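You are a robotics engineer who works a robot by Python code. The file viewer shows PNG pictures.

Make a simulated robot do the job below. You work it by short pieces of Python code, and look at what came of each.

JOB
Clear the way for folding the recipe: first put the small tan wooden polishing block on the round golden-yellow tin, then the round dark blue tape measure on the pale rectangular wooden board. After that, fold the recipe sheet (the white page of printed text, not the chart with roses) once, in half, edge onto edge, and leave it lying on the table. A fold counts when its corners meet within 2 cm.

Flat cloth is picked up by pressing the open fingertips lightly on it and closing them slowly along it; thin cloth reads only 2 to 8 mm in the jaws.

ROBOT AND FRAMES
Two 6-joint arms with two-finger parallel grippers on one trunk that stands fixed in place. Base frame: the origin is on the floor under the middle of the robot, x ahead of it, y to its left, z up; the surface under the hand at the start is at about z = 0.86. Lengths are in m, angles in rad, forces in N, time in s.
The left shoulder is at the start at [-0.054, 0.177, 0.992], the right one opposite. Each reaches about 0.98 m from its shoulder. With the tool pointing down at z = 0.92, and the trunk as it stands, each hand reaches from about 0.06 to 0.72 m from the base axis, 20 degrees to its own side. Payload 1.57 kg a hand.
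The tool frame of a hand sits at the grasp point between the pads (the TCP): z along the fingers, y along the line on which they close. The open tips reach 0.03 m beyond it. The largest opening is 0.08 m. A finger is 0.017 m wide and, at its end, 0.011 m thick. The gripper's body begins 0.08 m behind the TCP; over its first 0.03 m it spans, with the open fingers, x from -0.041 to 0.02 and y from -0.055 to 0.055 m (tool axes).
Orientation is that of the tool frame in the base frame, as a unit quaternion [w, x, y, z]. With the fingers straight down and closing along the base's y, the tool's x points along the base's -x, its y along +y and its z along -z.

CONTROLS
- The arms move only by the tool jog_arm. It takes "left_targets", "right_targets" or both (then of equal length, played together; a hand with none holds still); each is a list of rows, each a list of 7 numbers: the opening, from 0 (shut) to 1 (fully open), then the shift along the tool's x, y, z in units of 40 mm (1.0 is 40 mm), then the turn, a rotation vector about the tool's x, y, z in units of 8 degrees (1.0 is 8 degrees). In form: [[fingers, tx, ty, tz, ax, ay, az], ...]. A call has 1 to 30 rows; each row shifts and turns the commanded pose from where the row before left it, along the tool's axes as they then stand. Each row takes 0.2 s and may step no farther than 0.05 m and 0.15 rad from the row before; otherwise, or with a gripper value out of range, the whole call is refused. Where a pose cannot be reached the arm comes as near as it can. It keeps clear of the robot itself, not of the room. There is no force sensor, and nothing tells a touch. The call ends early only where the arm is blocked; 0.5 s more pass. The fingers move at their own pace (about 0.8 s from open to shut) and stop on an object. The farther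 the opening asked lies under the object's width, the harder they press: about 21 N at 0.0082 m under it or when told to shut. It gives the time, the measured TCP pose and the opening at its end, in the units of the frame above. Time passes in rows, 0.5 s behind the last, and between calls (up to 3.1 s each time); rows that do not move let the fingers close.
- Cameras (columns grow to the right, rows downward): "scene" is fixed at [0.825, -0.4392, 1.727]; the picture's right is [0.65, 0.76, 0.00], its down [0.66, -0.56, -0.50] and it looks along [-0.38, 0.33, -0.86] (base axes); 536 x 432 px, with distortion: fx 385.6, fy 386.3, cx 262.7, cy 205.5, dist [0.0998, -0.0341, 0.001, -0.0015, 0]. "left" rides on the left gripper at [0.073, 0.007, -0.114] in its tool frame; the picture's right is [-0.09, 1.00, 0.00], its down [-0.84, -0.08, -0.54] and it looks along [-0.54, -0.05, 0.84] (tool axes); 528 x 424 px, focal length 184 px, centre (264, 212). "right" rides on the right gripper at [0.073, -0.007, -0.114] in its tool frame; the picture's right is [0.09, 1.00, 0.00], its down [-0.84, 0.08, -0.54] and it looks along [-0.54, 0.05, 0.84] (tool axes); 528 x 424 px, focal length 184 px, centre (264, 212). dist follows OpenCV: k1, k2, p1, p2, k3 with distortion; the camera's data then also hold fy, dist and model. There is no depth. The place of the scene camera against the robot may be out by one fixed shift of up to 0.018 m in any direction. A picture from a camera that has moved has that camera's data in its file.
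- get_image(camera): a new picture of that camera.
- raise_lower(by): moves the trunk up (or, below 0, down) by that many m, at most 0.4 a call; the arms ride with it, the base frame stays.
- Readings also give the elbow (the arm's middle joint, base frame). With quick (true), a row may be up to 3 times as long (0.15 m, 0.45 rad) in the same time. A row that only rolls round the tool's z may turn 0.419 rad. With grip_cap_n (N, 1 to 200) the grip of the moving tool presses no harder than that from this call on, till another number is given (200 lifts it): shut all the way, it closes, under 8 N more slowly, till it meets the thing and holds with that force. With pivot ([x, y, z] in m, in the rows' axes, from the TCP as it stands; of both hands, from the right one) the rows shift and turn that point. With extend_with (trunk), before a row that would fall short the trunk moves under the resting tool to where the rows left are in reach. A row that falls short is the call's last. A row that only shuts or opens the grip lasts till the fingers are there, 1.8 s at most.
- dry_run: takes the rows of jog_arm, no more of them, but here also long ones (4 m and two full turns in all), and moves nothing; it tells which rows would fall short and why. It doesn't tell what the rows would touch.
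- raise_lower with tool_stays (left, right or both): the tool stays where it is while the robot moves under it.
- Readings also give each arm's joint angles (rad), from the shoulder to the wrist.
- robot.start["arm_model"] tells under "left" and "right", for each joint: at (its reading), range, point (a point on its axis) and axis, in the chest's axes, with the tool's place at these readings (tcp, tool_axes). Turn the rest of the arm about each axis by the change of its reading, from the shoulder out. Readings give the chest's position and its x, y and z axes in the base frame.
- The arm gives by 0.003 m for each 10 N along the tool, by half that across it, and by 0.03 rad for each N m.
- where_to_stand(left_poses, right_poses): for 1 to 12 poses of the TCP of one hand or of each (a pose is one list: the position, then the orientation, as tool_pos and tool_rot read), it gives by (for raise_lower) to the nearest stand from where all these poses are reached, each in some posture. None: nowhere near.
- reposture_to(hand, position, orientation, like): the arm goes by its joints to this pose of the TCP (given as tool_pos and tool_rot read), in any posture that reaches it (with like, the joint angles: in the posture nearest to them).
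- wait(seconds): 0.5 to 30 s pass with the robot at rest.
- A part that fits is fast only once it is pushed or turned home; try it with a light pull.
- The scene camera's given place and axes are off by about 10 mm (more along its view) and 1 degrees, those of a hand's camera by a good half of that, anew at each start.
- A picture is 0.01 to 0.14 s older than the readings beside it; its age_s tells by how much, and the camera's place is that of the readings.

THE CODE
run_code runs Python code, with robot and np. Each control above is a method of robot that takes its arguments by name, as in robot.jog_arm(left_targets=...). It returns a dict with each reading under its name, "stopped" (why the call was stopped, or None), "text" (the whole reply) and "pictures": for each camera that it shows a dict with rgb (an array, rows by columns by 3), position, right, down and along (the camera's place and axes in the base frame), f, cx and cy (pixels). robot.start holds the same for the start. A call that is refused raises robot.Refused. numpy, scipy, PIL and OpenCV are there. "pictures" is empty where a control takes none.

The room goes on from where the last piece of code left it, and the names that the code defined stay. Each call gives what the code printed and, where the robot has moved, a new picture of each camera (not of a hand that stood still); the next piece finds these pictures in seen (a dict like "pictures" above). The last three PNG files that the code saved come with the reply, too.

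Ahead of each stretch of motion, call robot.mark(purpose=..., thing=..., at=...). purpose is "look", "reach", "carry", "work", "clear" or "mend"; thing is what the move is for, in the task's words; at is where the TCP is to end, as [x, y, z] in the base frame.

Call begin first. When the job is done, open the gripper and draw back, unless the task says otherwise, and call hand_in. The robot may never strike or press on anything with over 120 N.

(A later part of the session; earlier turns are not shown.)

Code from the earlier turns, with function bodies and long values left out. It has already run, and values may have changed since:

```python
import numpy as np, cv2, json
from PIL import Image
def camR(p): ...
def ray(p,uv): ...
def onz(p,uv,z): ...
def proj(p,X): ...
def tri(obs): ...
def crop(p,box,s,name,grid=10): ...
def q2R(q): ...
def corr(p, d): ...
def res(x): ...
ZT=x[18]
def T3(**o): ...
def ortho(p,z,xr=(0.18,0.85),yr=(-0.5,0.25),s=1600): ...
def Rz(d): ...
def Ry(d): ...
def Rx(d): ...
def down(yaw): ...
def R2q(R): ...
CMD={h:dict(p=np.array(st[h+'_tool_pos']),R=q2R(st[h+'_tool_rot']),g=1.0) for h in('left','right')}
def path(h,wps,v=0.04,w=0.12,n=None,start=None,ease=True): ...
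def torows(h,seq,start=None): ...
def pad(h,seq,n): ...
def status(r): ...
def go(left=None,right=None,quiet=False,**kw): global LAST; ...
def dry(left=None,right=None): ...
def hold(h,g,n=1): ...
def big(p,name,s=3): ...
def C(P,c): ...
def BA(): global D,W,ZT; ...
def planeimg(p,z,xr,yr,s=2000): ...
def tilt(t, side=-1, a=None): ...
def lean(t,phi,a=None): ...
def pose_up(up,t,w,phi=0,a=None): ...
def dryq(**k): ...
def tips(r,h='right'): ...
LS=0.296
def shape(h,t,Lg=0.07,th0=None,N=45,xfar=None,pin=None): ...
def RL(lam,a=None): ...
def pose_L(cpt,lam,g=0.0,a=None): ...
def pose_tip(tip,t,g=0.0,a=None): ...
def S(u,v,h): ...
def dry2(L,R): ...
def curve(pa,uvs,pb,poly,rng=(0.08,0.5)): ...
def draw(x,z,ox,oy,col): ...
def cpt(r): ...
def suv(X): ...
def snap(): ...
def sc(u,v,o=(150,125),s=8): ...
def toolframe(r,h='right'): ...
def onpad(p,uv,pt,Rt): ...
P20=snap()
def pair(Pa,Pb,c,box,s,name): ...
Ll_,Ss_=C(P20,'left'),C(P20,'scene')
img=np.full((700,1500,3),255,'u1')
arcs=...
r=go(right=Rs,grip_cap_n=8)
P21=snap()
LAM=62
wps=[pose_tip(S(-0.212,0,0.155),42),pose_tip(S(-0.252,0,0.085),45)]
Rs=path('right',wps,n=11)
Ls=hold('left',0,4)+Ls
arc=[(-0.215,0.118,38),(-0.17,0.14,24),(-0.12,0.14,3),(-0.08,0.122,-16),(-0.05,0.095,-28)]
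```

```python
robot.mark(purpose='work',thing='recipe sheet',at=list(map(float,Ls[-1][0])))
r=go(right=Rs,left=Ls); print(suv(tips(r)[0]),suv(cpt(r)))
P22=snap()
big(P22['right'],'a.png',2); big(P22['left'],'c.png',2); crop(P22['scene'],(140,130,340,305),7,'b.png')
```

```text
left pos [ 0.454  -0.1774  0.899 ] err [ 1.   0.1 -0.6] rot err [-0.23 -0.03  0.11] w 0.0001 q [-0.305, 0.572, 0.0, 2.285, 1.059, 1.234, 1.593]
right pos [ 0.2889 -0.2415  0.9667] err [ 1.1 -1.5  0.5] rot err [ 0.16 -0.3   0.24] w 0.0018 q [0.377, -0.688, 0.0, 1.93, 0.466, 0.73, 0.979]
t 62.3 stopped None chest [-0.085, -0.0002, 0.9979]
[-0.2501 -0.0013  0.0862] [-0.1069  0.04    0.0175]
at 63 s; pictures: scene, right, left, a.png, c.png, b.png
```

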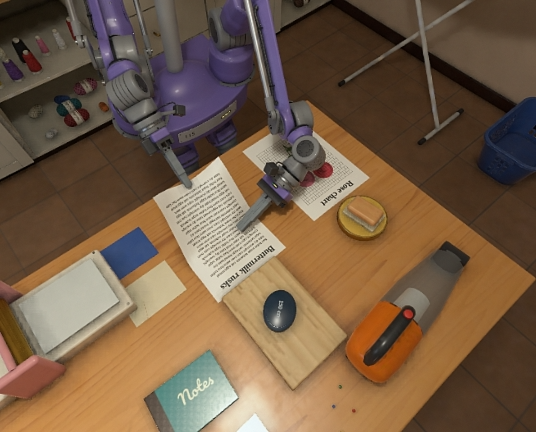

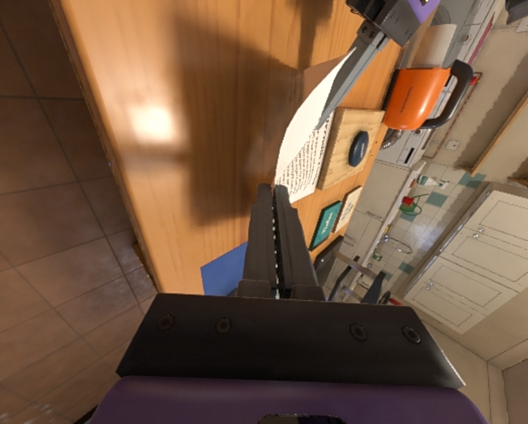

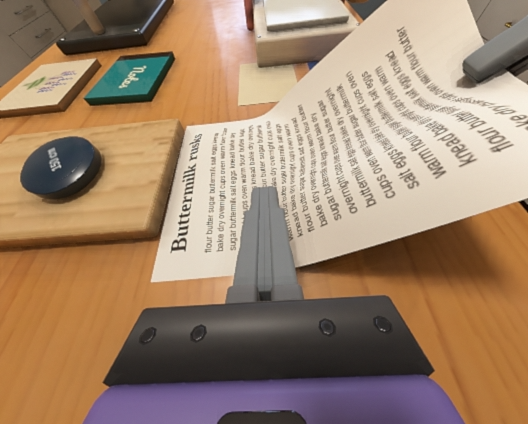

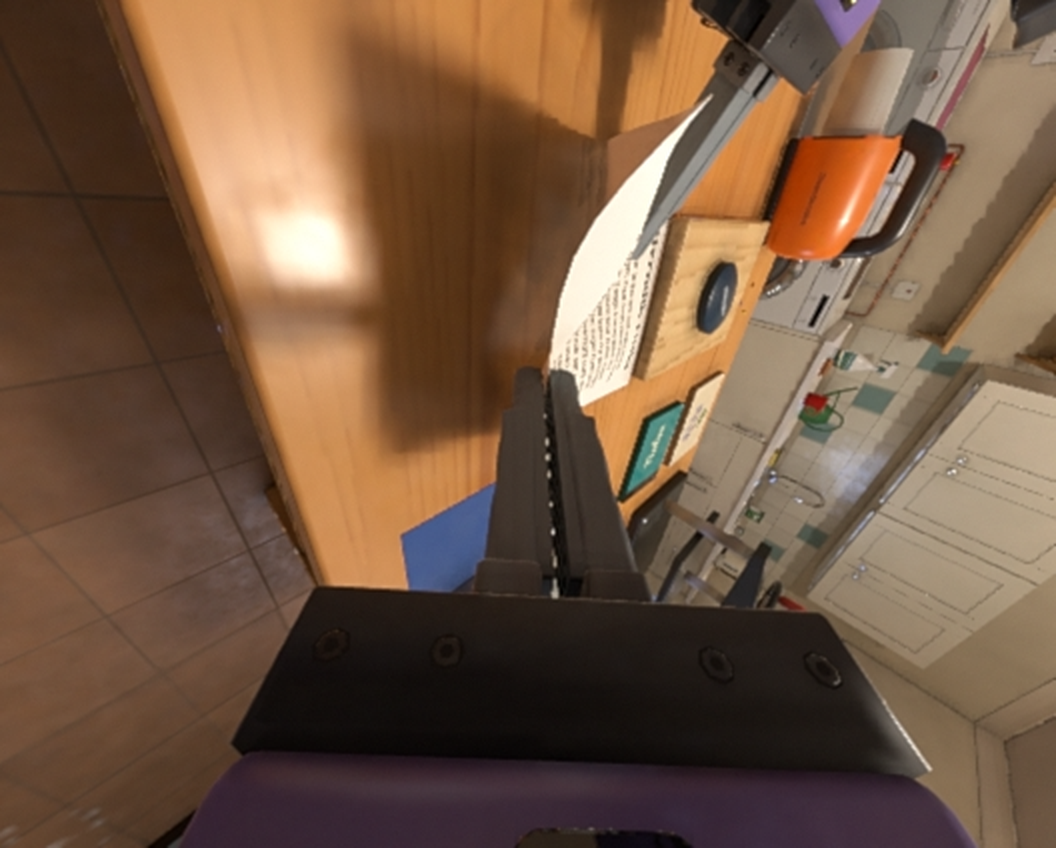

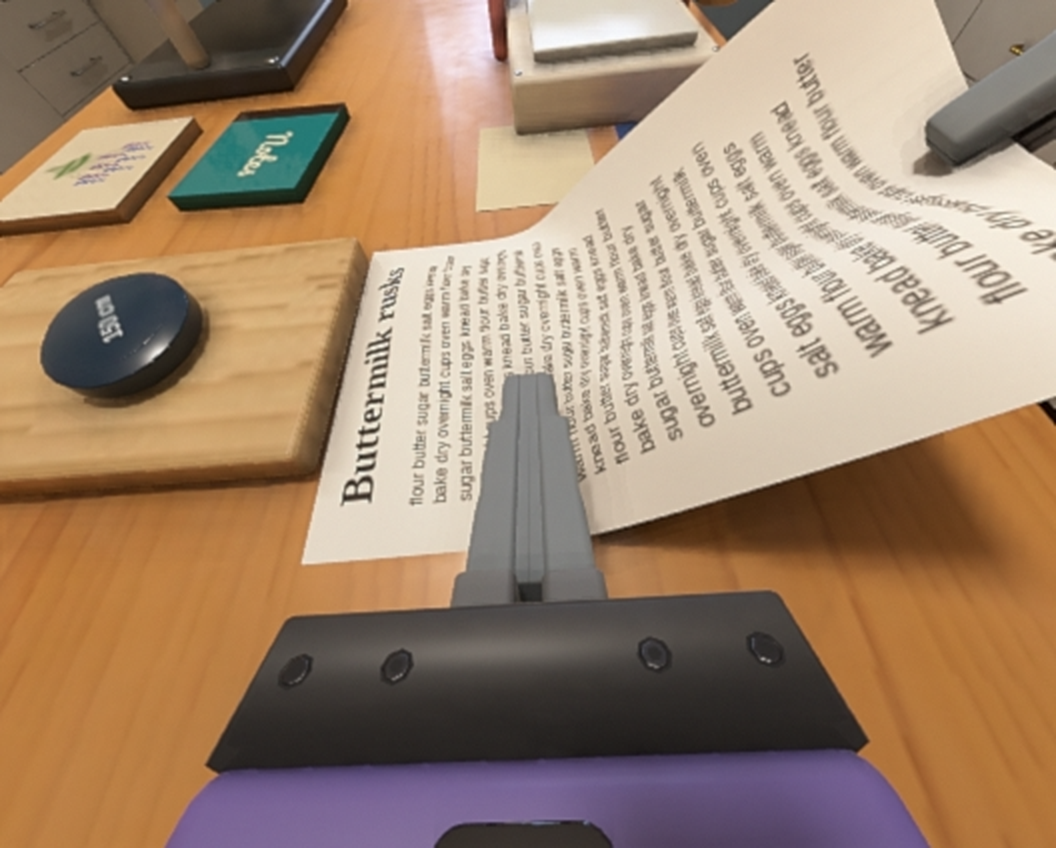

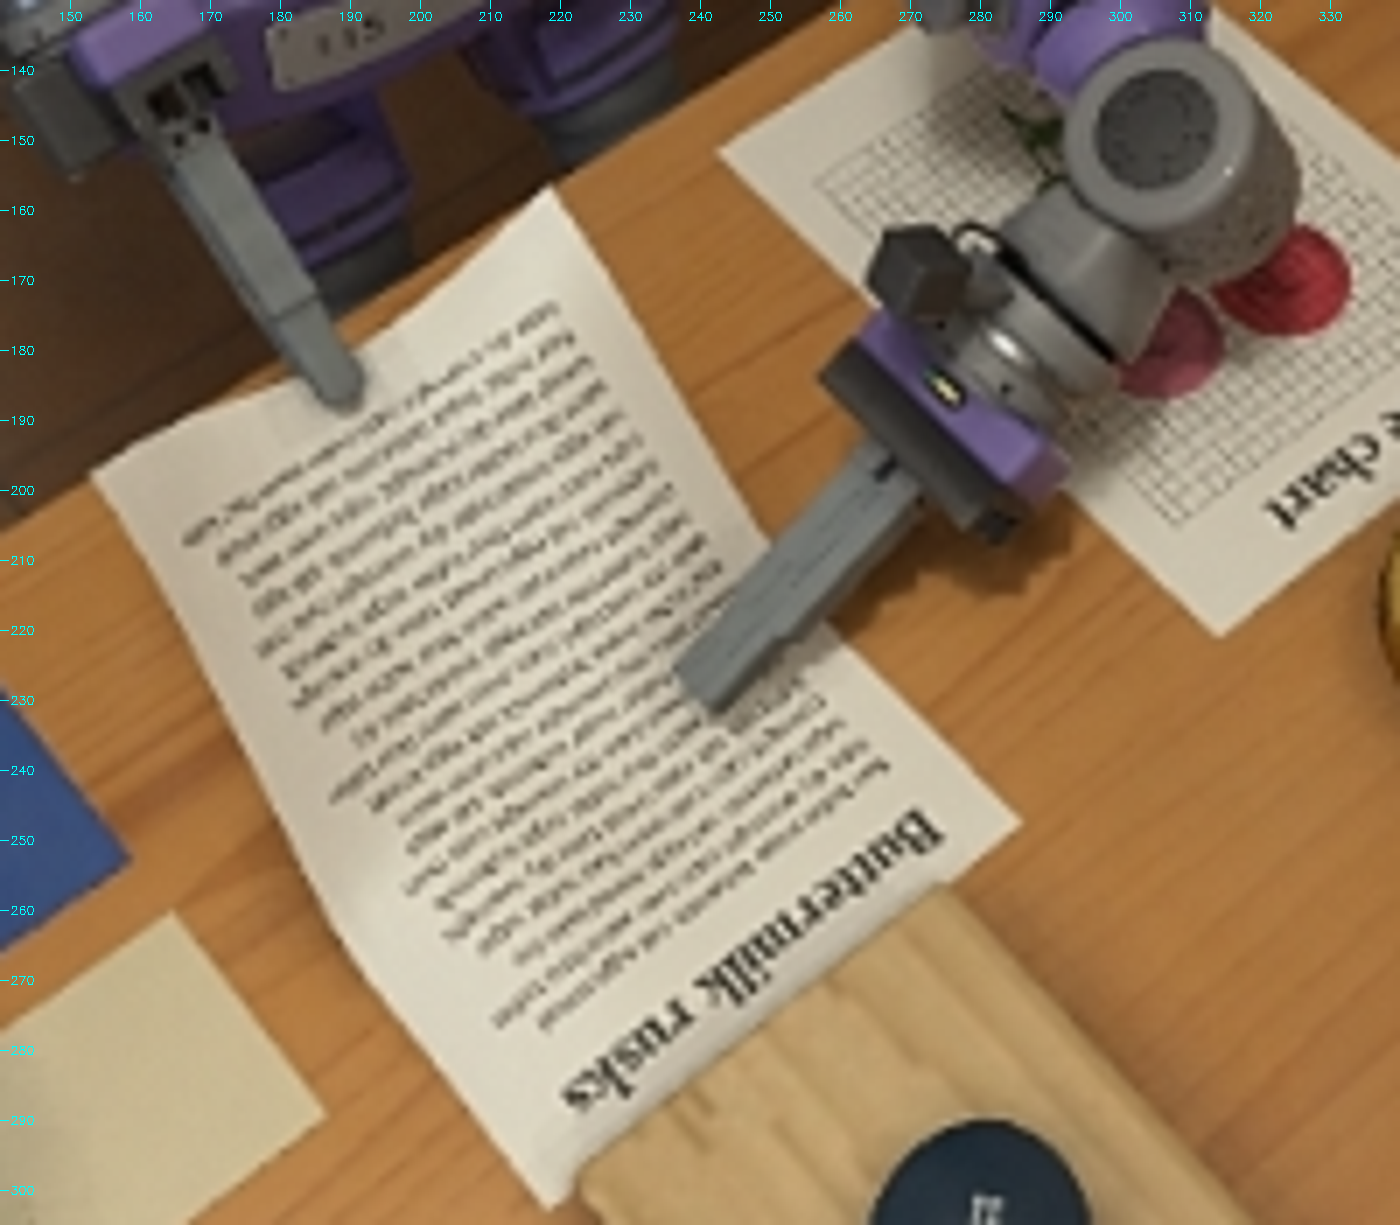

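```python
Ll_,Ss_=C(P22,'left'),C(P22,'scene')
print('FL',onz(Ss_,np.array((140+1021/7,130+824/7)),ZT),onz(Ll_,np.array((302,564))/2,ZT),'FR',onz(Ss_,np.array((140+551/7,130+1211/7)),ZT),onz(Ll_,np.array((371,253))/2,ZT))
pinp=pose_L(S(-0.108,0.04,-0.004),LAM)
Ls=path('left',[pinp],n=4)
robot.mark(purpose='work',thing='recipe sheet',at=list(map(float,Ls[-1][0])))
r=go(left=Ls,quiet=True); print(suv(cpt(r)))
Rs=path('right',[pose_tip(S(u,0,h),t) for u,h,t in arc[:3]],n=14)
robot.mark(purpose='work',thing='recipe sheet',at=list(map(float,Rs[-1][0])))
r=go(right=Rs); print(suv(tips(r)[0]),suv(cpt(r)))
P23=snap()
big(P23['right'],'a.png',2); big(P23['left'],'c.png',2); crop(P23['scene'],(160,150,340,315),7,'b.png')
```

```text
FL [ 0.5578 -0.1398  0.8597] [ 0.5574 -0.138   0.8597] FR [ 0.5615 -0.3478  0.8597] [ 0.5623 -0.3462  0.8597]
[-0.1082  0.041   0.0016]
left pos [ 0.4535 -0.1767  0.883 ] err [0.5 0.8 5.4] rot err [-1.29  0.31  0.19] w 0.0001 q [-0.3, 0.618, 0.0, 2.334, 1.08, 1.241, 1.592]
right pos [ 0.4392 -0.2416  1.0297] err [-0.2 -1.6 -0.3] rot err [-0.01 -0.4   0.32] w 0.0018 q [0.145, 0.084, 0.0, 1.635, 0.028, 1.372, 1.417]
t 67.4 stopped None chest [-0.0846, 0.0002, 0.9969]
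[-0.1191 -0.0016  0.1398] [-0.1075  0.0403  0.0019]
at 68 s; pictures: scene, right, left, a.png, c.png, b.png
```

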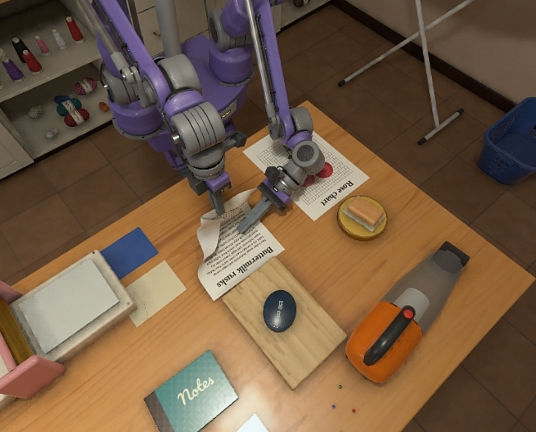

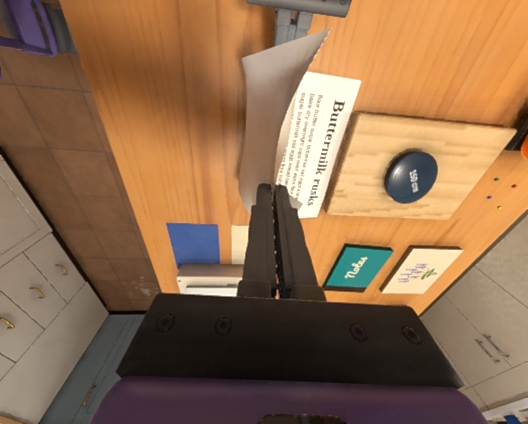

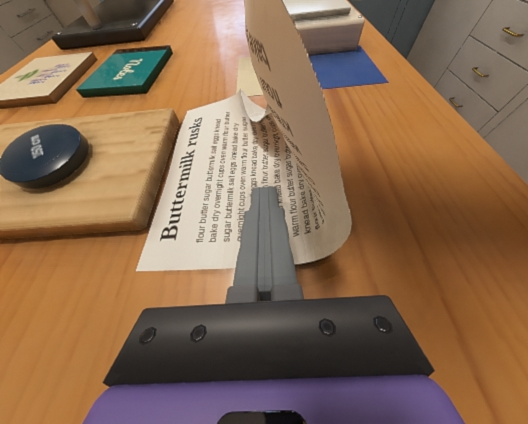

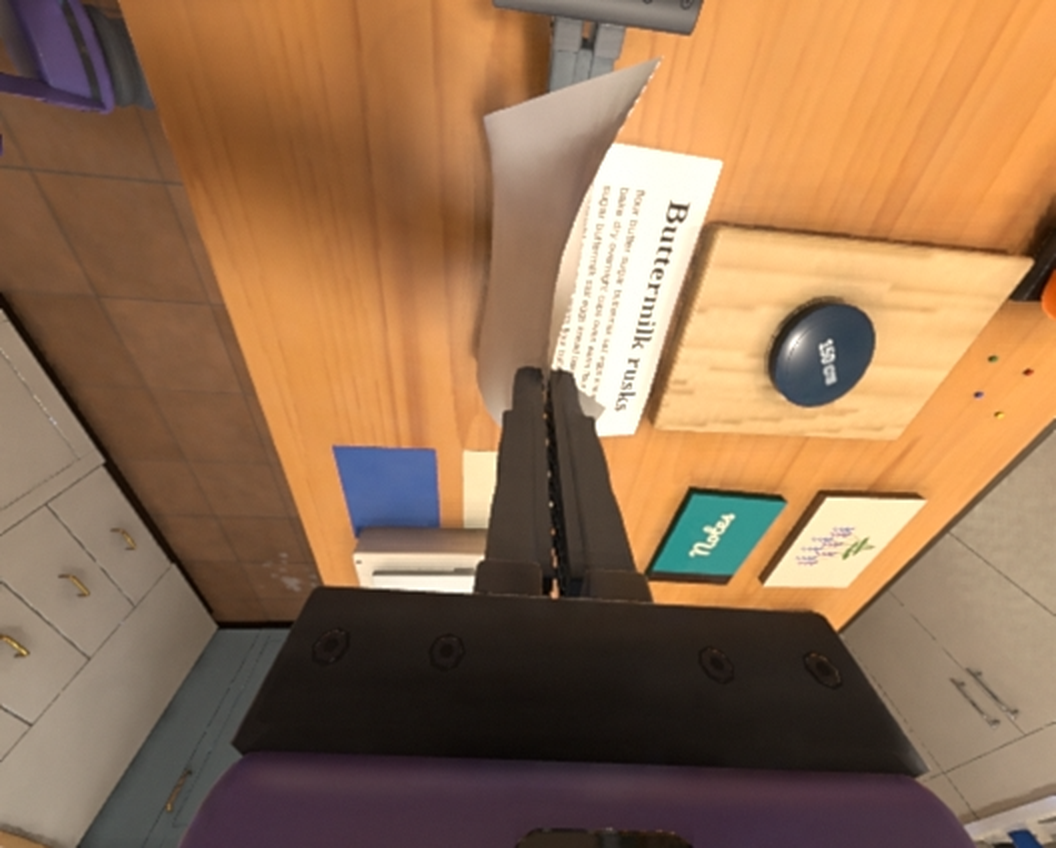

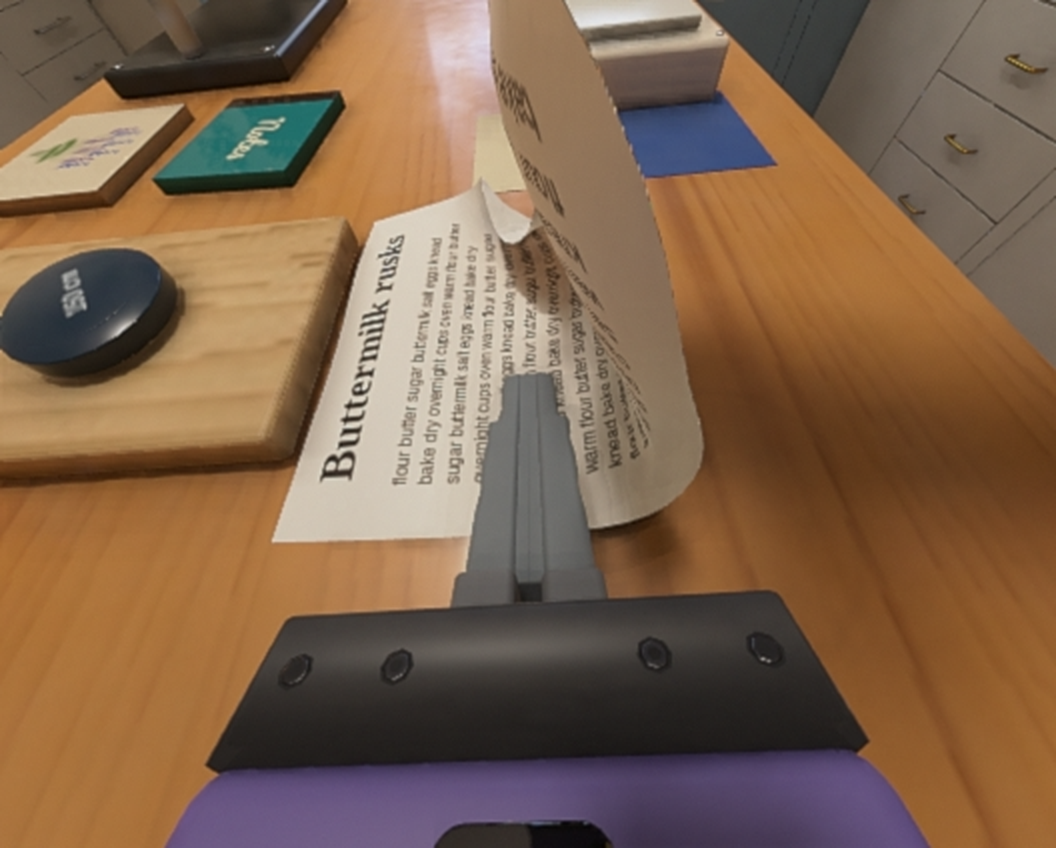

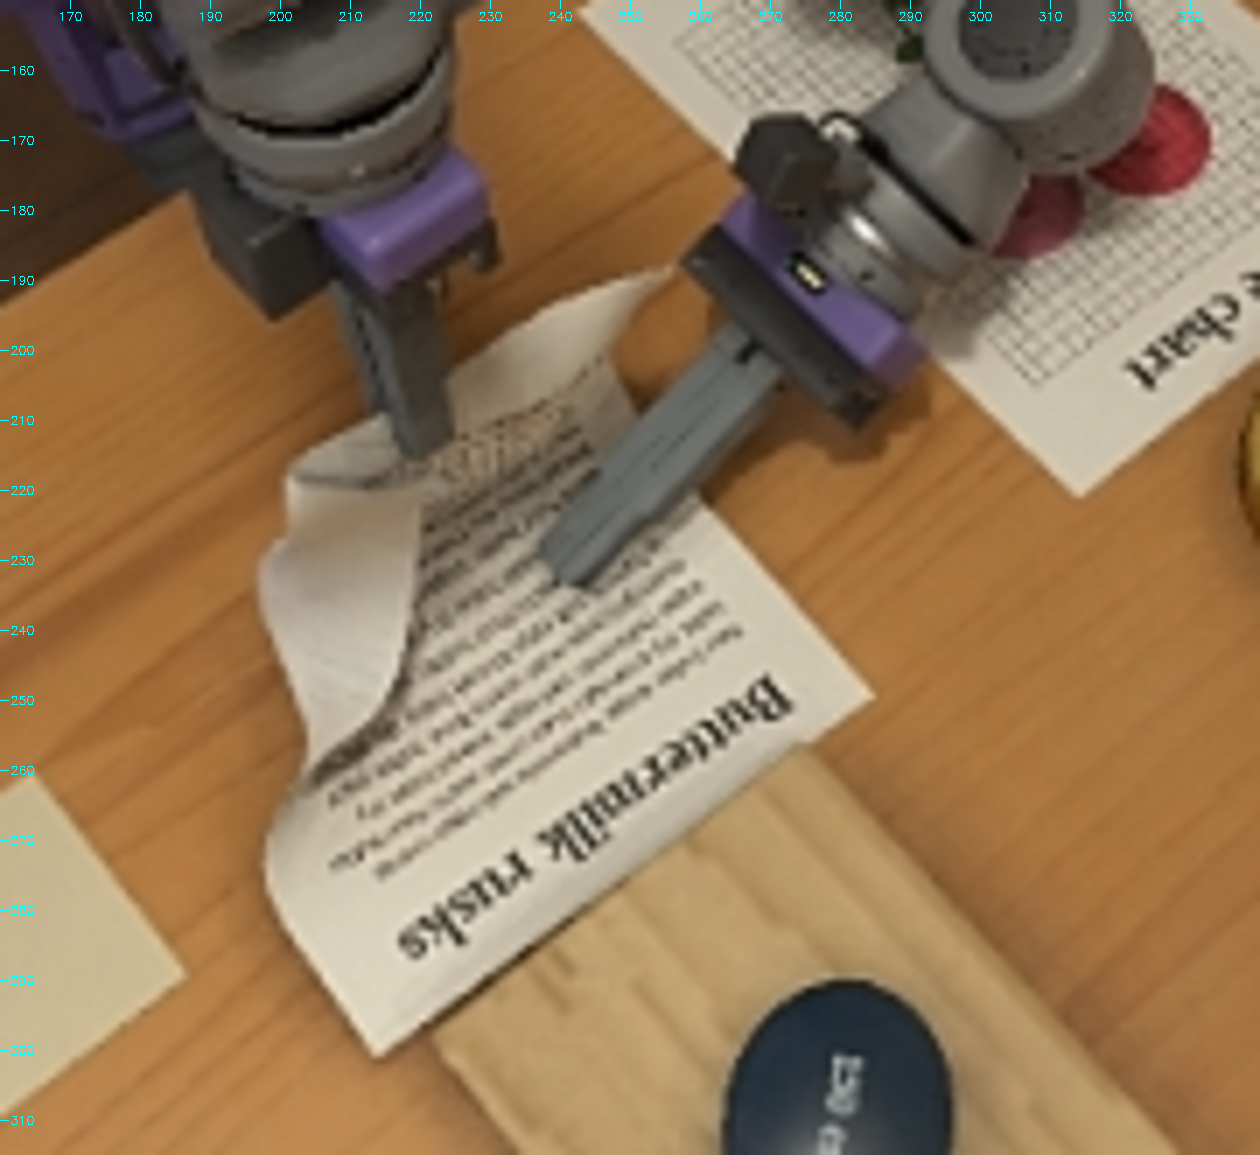

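```python
Ll_,Ss_,Rr_=C(P23,'left'),C(P23,'scene'),C(P23,'right')
def sc(u,v,o=(160,150),s=7): return np.array([u,v])/s+o
print('FL',suv(onz(Ss_,sc(876,696),ZT)),'FR',suv(onz(Ss_,sc(377,1058),ZT)))
X=tri([(Ss_,sc(425,490)),(Rr_,np.array((302,204.)))]); print('NR',suv(X[0]),X[1])
X=tri([(Ss_,sc(680,266)),(Rr_,np.array((330.5,28.5)))]); print('NL',suv(X[0]),X[1])
Rs=path('right',[pose_tip(S(-0.128,-0.006,0.138),42)],n=9)
print(dryq(right=Rs))
robot.mark(purpose='mend',thing='recipe sheet',at=list(map(float,Rs[-1][0])))
r=go(right=Rs); print(suv(tips(r)[0]),suv(cpt(r)))
P24=snap()
big(P24['right'],'a.png',2); big(P24['left'],'c.png',2); crop(P24['scene'],(160,150,340,315),7,'b.png')
```

```text
FL [-0.0009  0.0958 -0.0003] FR [-0.0101 -0.1137 -0.0003]
NR [-0.0936 -0.0103  0.1436] [array([1.7, 0.2]), array([-3.2,  2.7])]
NL [-0.1026  0.0979  0.1564] [array([ 1.3, -0.8]), array([-3.6,  8.9])]
every row is in reach
left pos [ 0.4537 -0.1767  0.8835] err [0.7 0.8 5.9] rot err [-1.29  0.31  0.19] w 0.0001 q [-0.3, 0.618, 0.0, 2.332, 1.082, 1.239, 1.592]
right pos [ 0.4134 -0.2465  1.0215] err [ 0.5 -0.5  1.2] rot err [-0.06 -0.1   0.15] w 0.0018 q [0.241, -0.311, 0.0, 1.868, 0.281, 0.73, 1.203]
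t 69.6 stopped None chest [-0.0847, 0.0003, 0.9969]
[-0.1268 -0.0065  0.1398] [-0.1073  0.0403  0.0024]
at 70 s; pictures: scene, right, a.png, c.png, b.png
```

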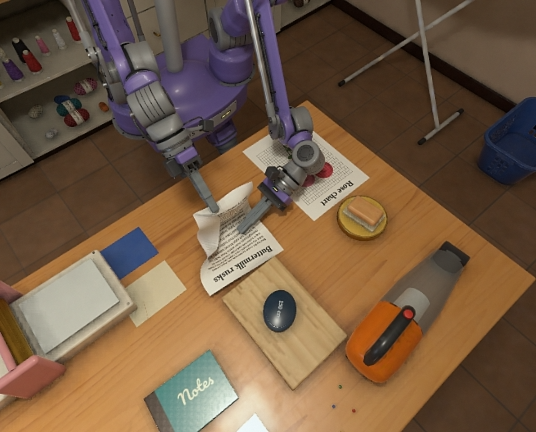

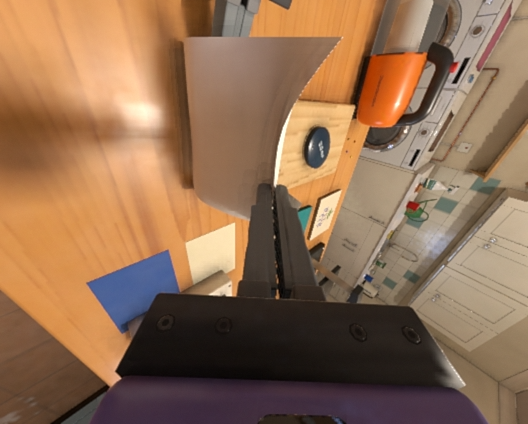

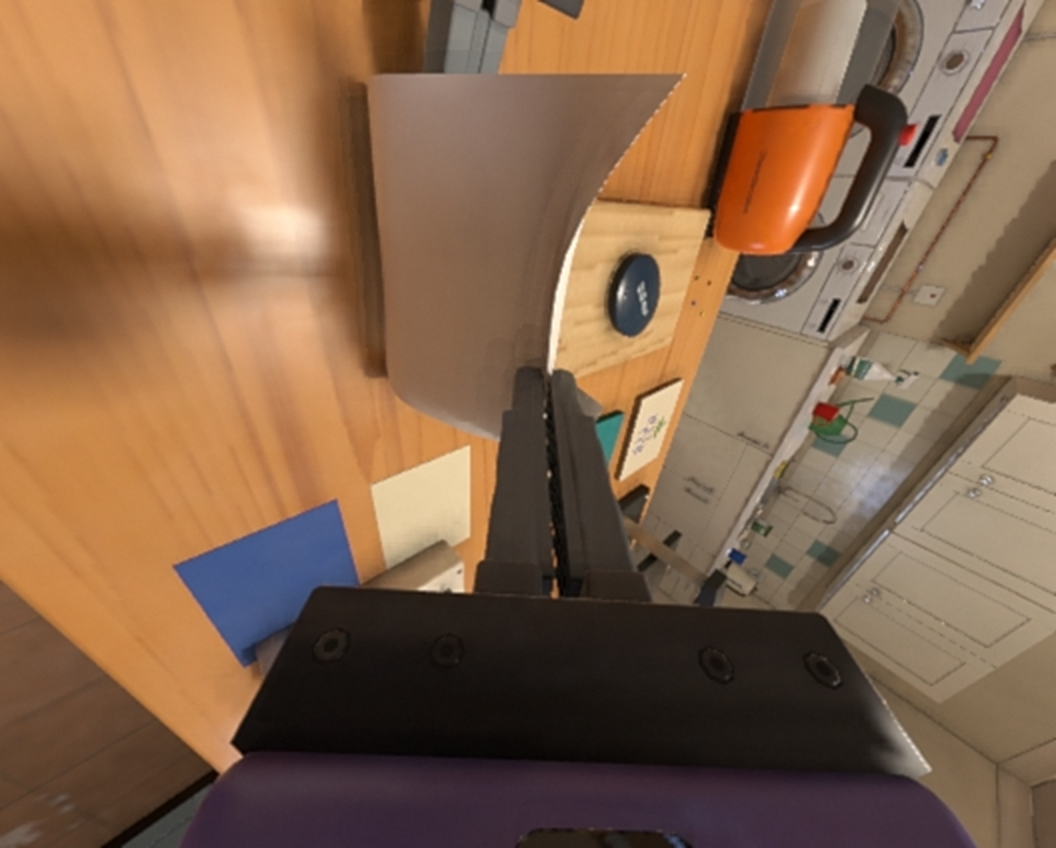

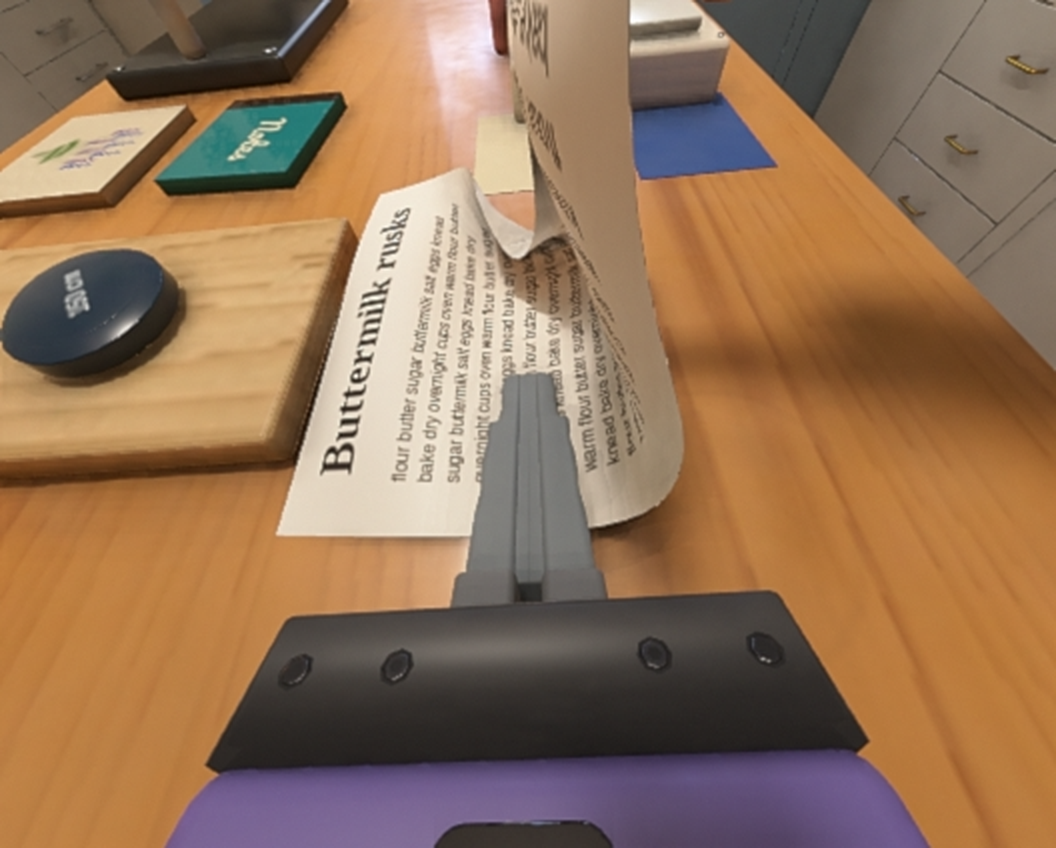

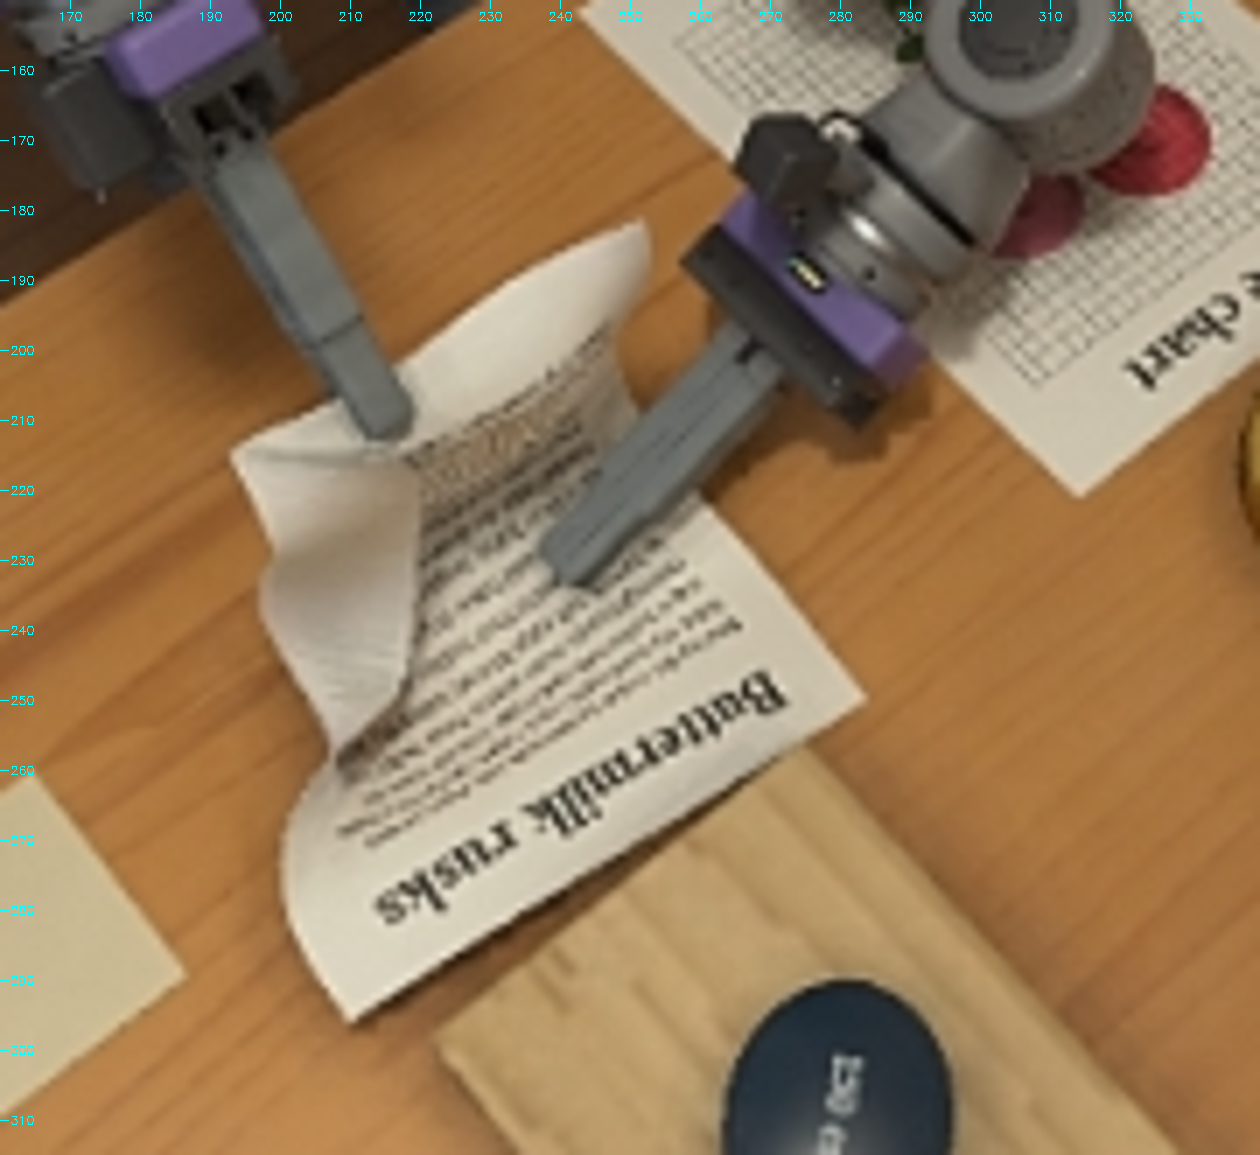

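```python
Rs=path('right',[pose_tip(S(-0.195,-0.007,0.125),46),pose_tip(S(-0.246,-0.007,0.088),48)],n=12)
Ls=hold('left',0,8)+path('left',[pose_L(S(-0.108,0.042,0.018),LAM)],n=4)
print(dryq(right=Rs,left=Ls))
robot.mark(purpose='mend',thing='recipe sheet',at=list(map(float,Rs[-1][0])))
r=go(right=Rs,left=Ls); print(suv(tips(r)[0]),suv(cpt(r)))
P25=snap()
big(P25['right'],'a.png',2); big(P25['left'],'c.png',3); crop(P25['scene'],(140,130,340,315),7,'b.png')
```

```text
every row is in reach
left pos [ 0.4534 -0.1742  0.899 ] err [ 0.4  1.3 -0.6] rot err [-0.05  0.01  0.18] w 0.0001 q [-0.304, 0.569, 0.0, 2.285, 1.059, 1.237, 1.592]
right pos [ 0.2937 -0.2496  0.9681] err [ 1.  -2.6  0. ] rot err [-0.02  0.2   0.26] w 0.0018 q [0.415, -0.668, 0.0, 1.962, 0.539, 0.71, 0.901]
t 73.0 stopped None chest [-0.0831, -0.0001, 0.9975]
[-0.2445 -0.0095  0.0886] [-0.1075  0.0433  0.0174]
at 73 s; pictures: scene, right, left, a.png, c.png, b.png
```

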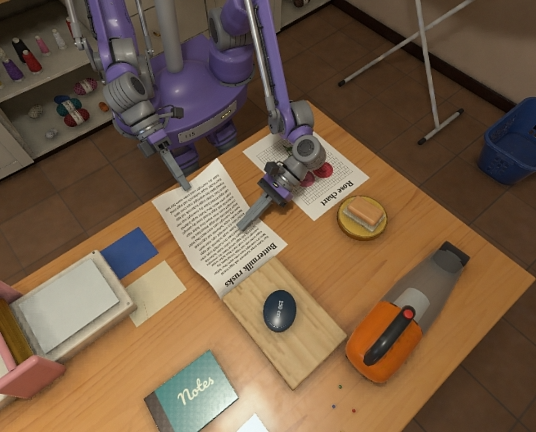

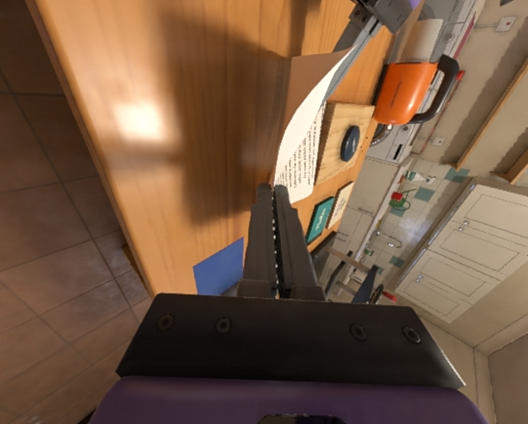

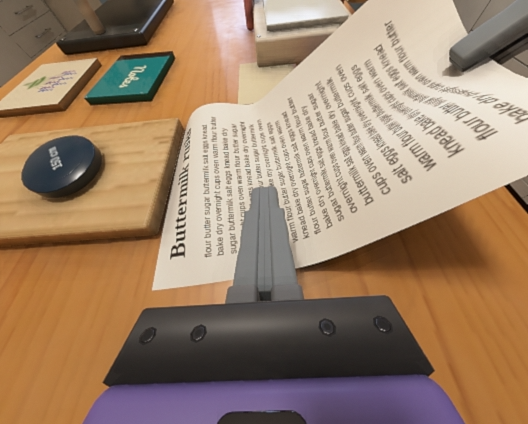

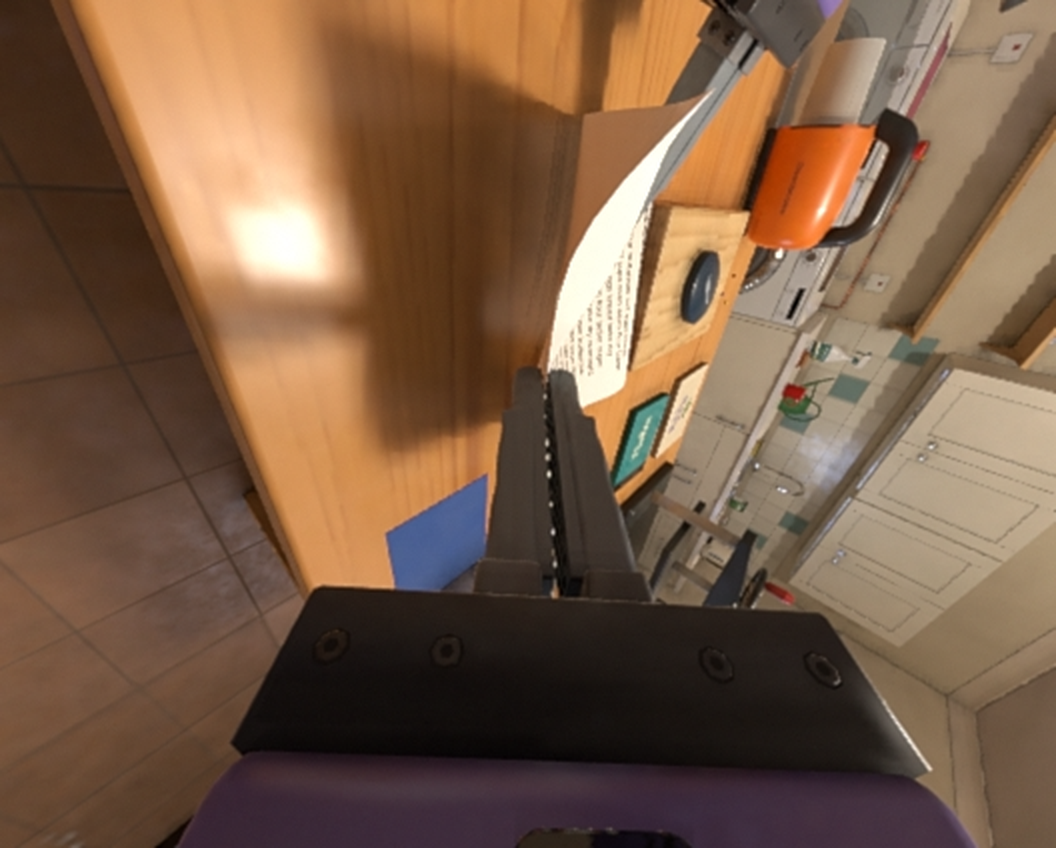

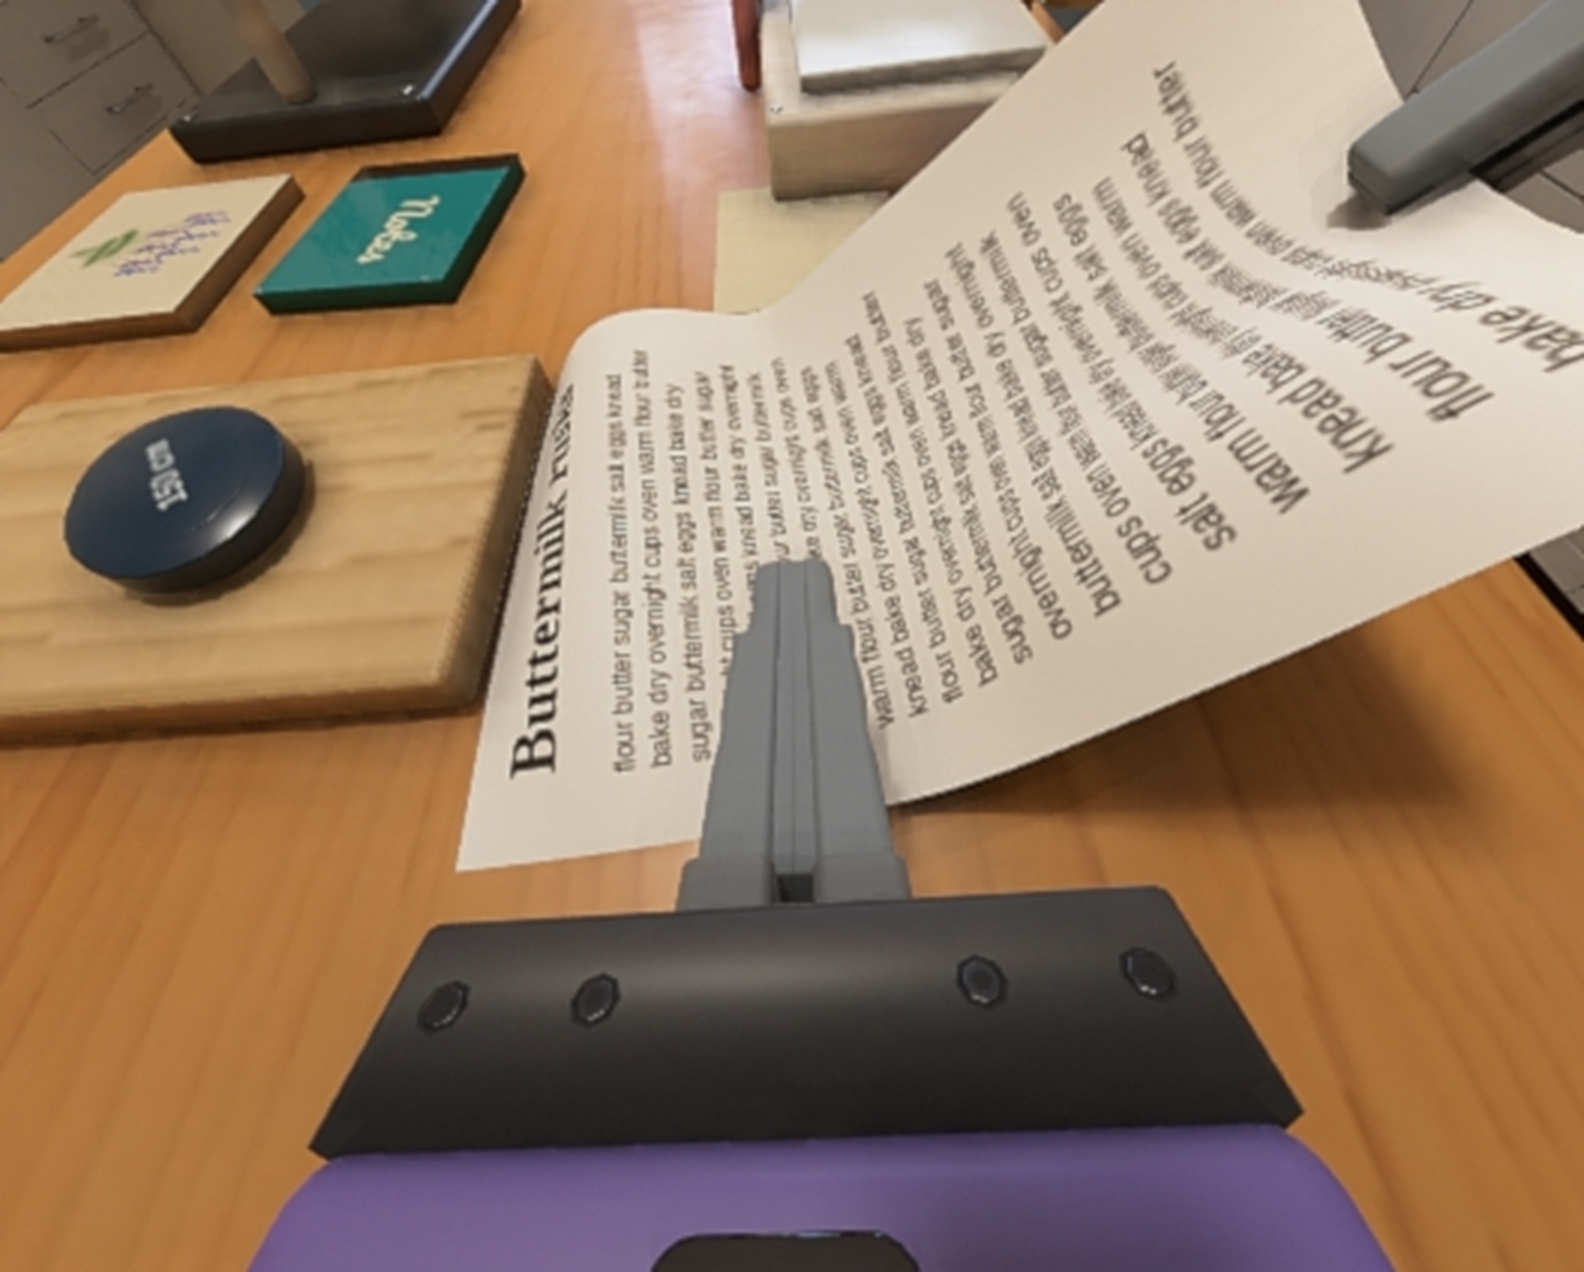

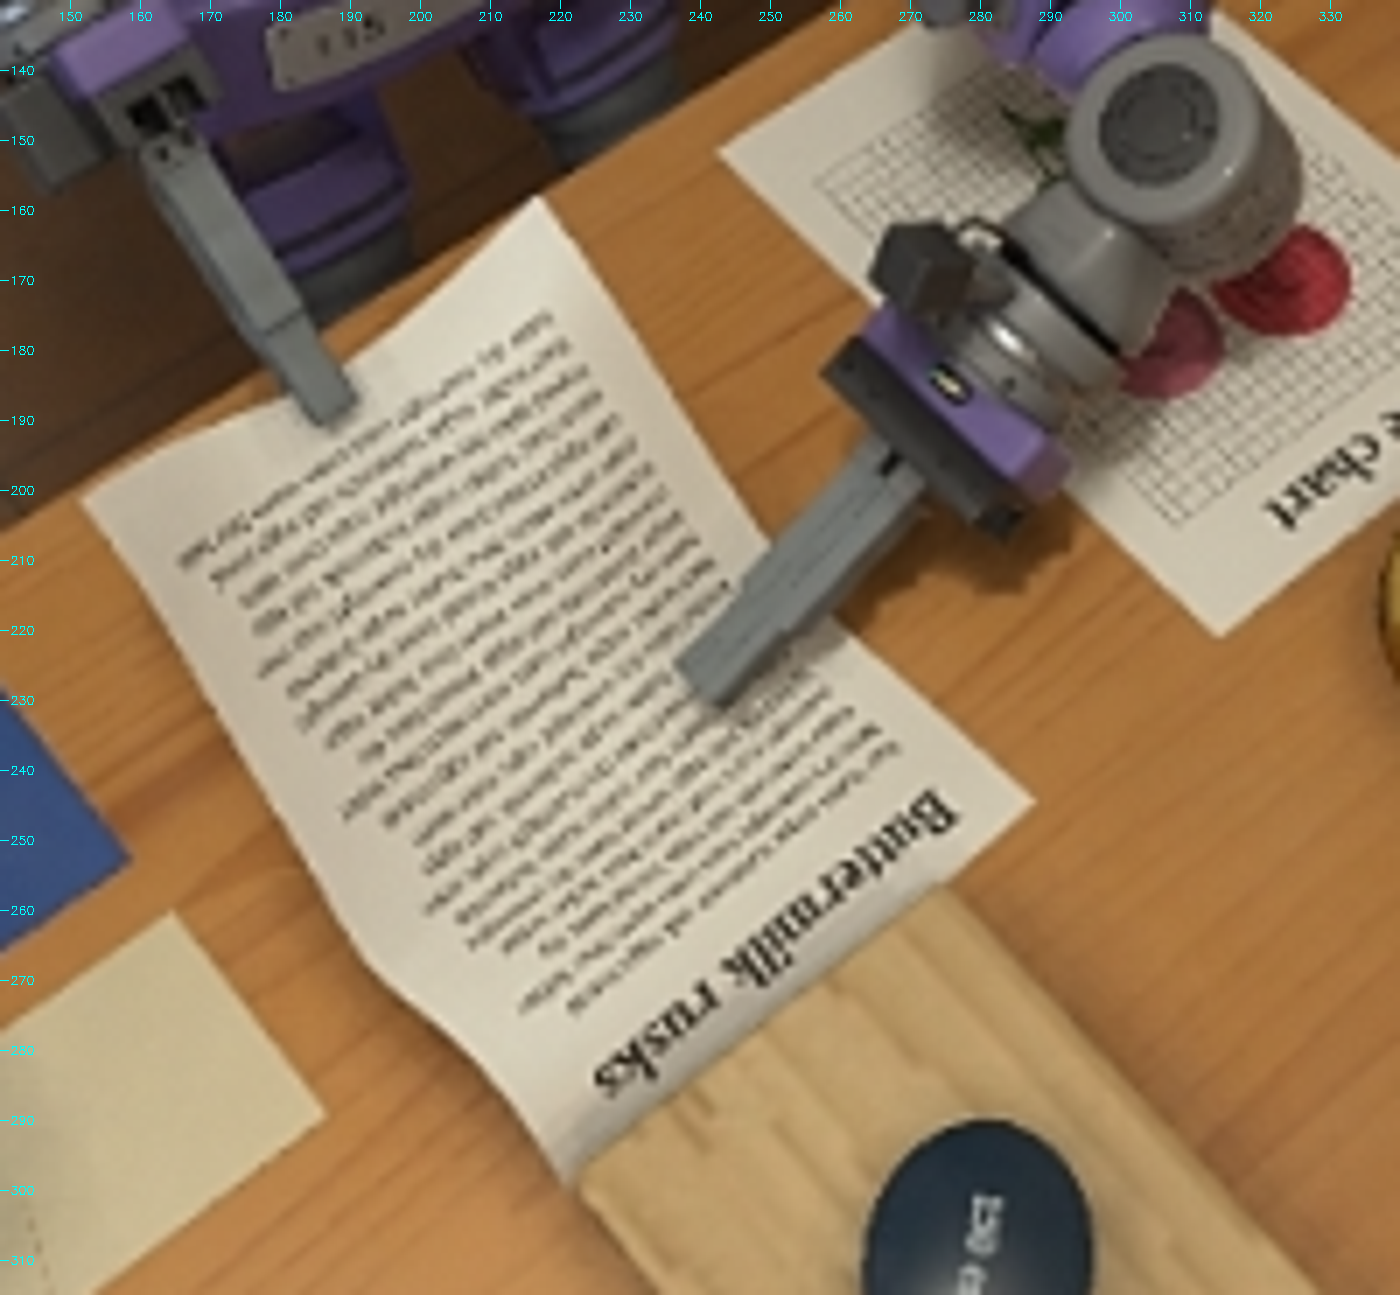

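```python
robot.mark(purpose='mend',thing='recipe sheet',at=list(map(float,CMD['right']['p'])))
r=go(right=hold('right',0.006/0.08,1))
P26=snap()
big(P26['right'],'a.png',2); big(P26['left'],'c.png',3); crop(P26['scene'],(140,130,340,315),7,'b.png')
```

```text
left pos [ 0.4534 -0.1742  0.8989] err [ 0.4  1.3 -0.7] rot err [-0.05  0.01  0.18] w 0.0001 q [-0.304, 0.569, 0.0, 2.285, 1.059, 1.237, 1.592]
right pos [ 0.2937 -0.2495  0.9682] err [ 1.  -2.5  0.1] rot err [-0.02  0.2   0.26] w 0.0055 q [0.415, -0.67, 0.0, 1.962, 0.541, 0.709, 0.901]
t 73.8 stopped None chest [-0.0831, -0.0001, 0.9975]
at 74 s; pictures: scene, right, a.png, c.png, b.png
```

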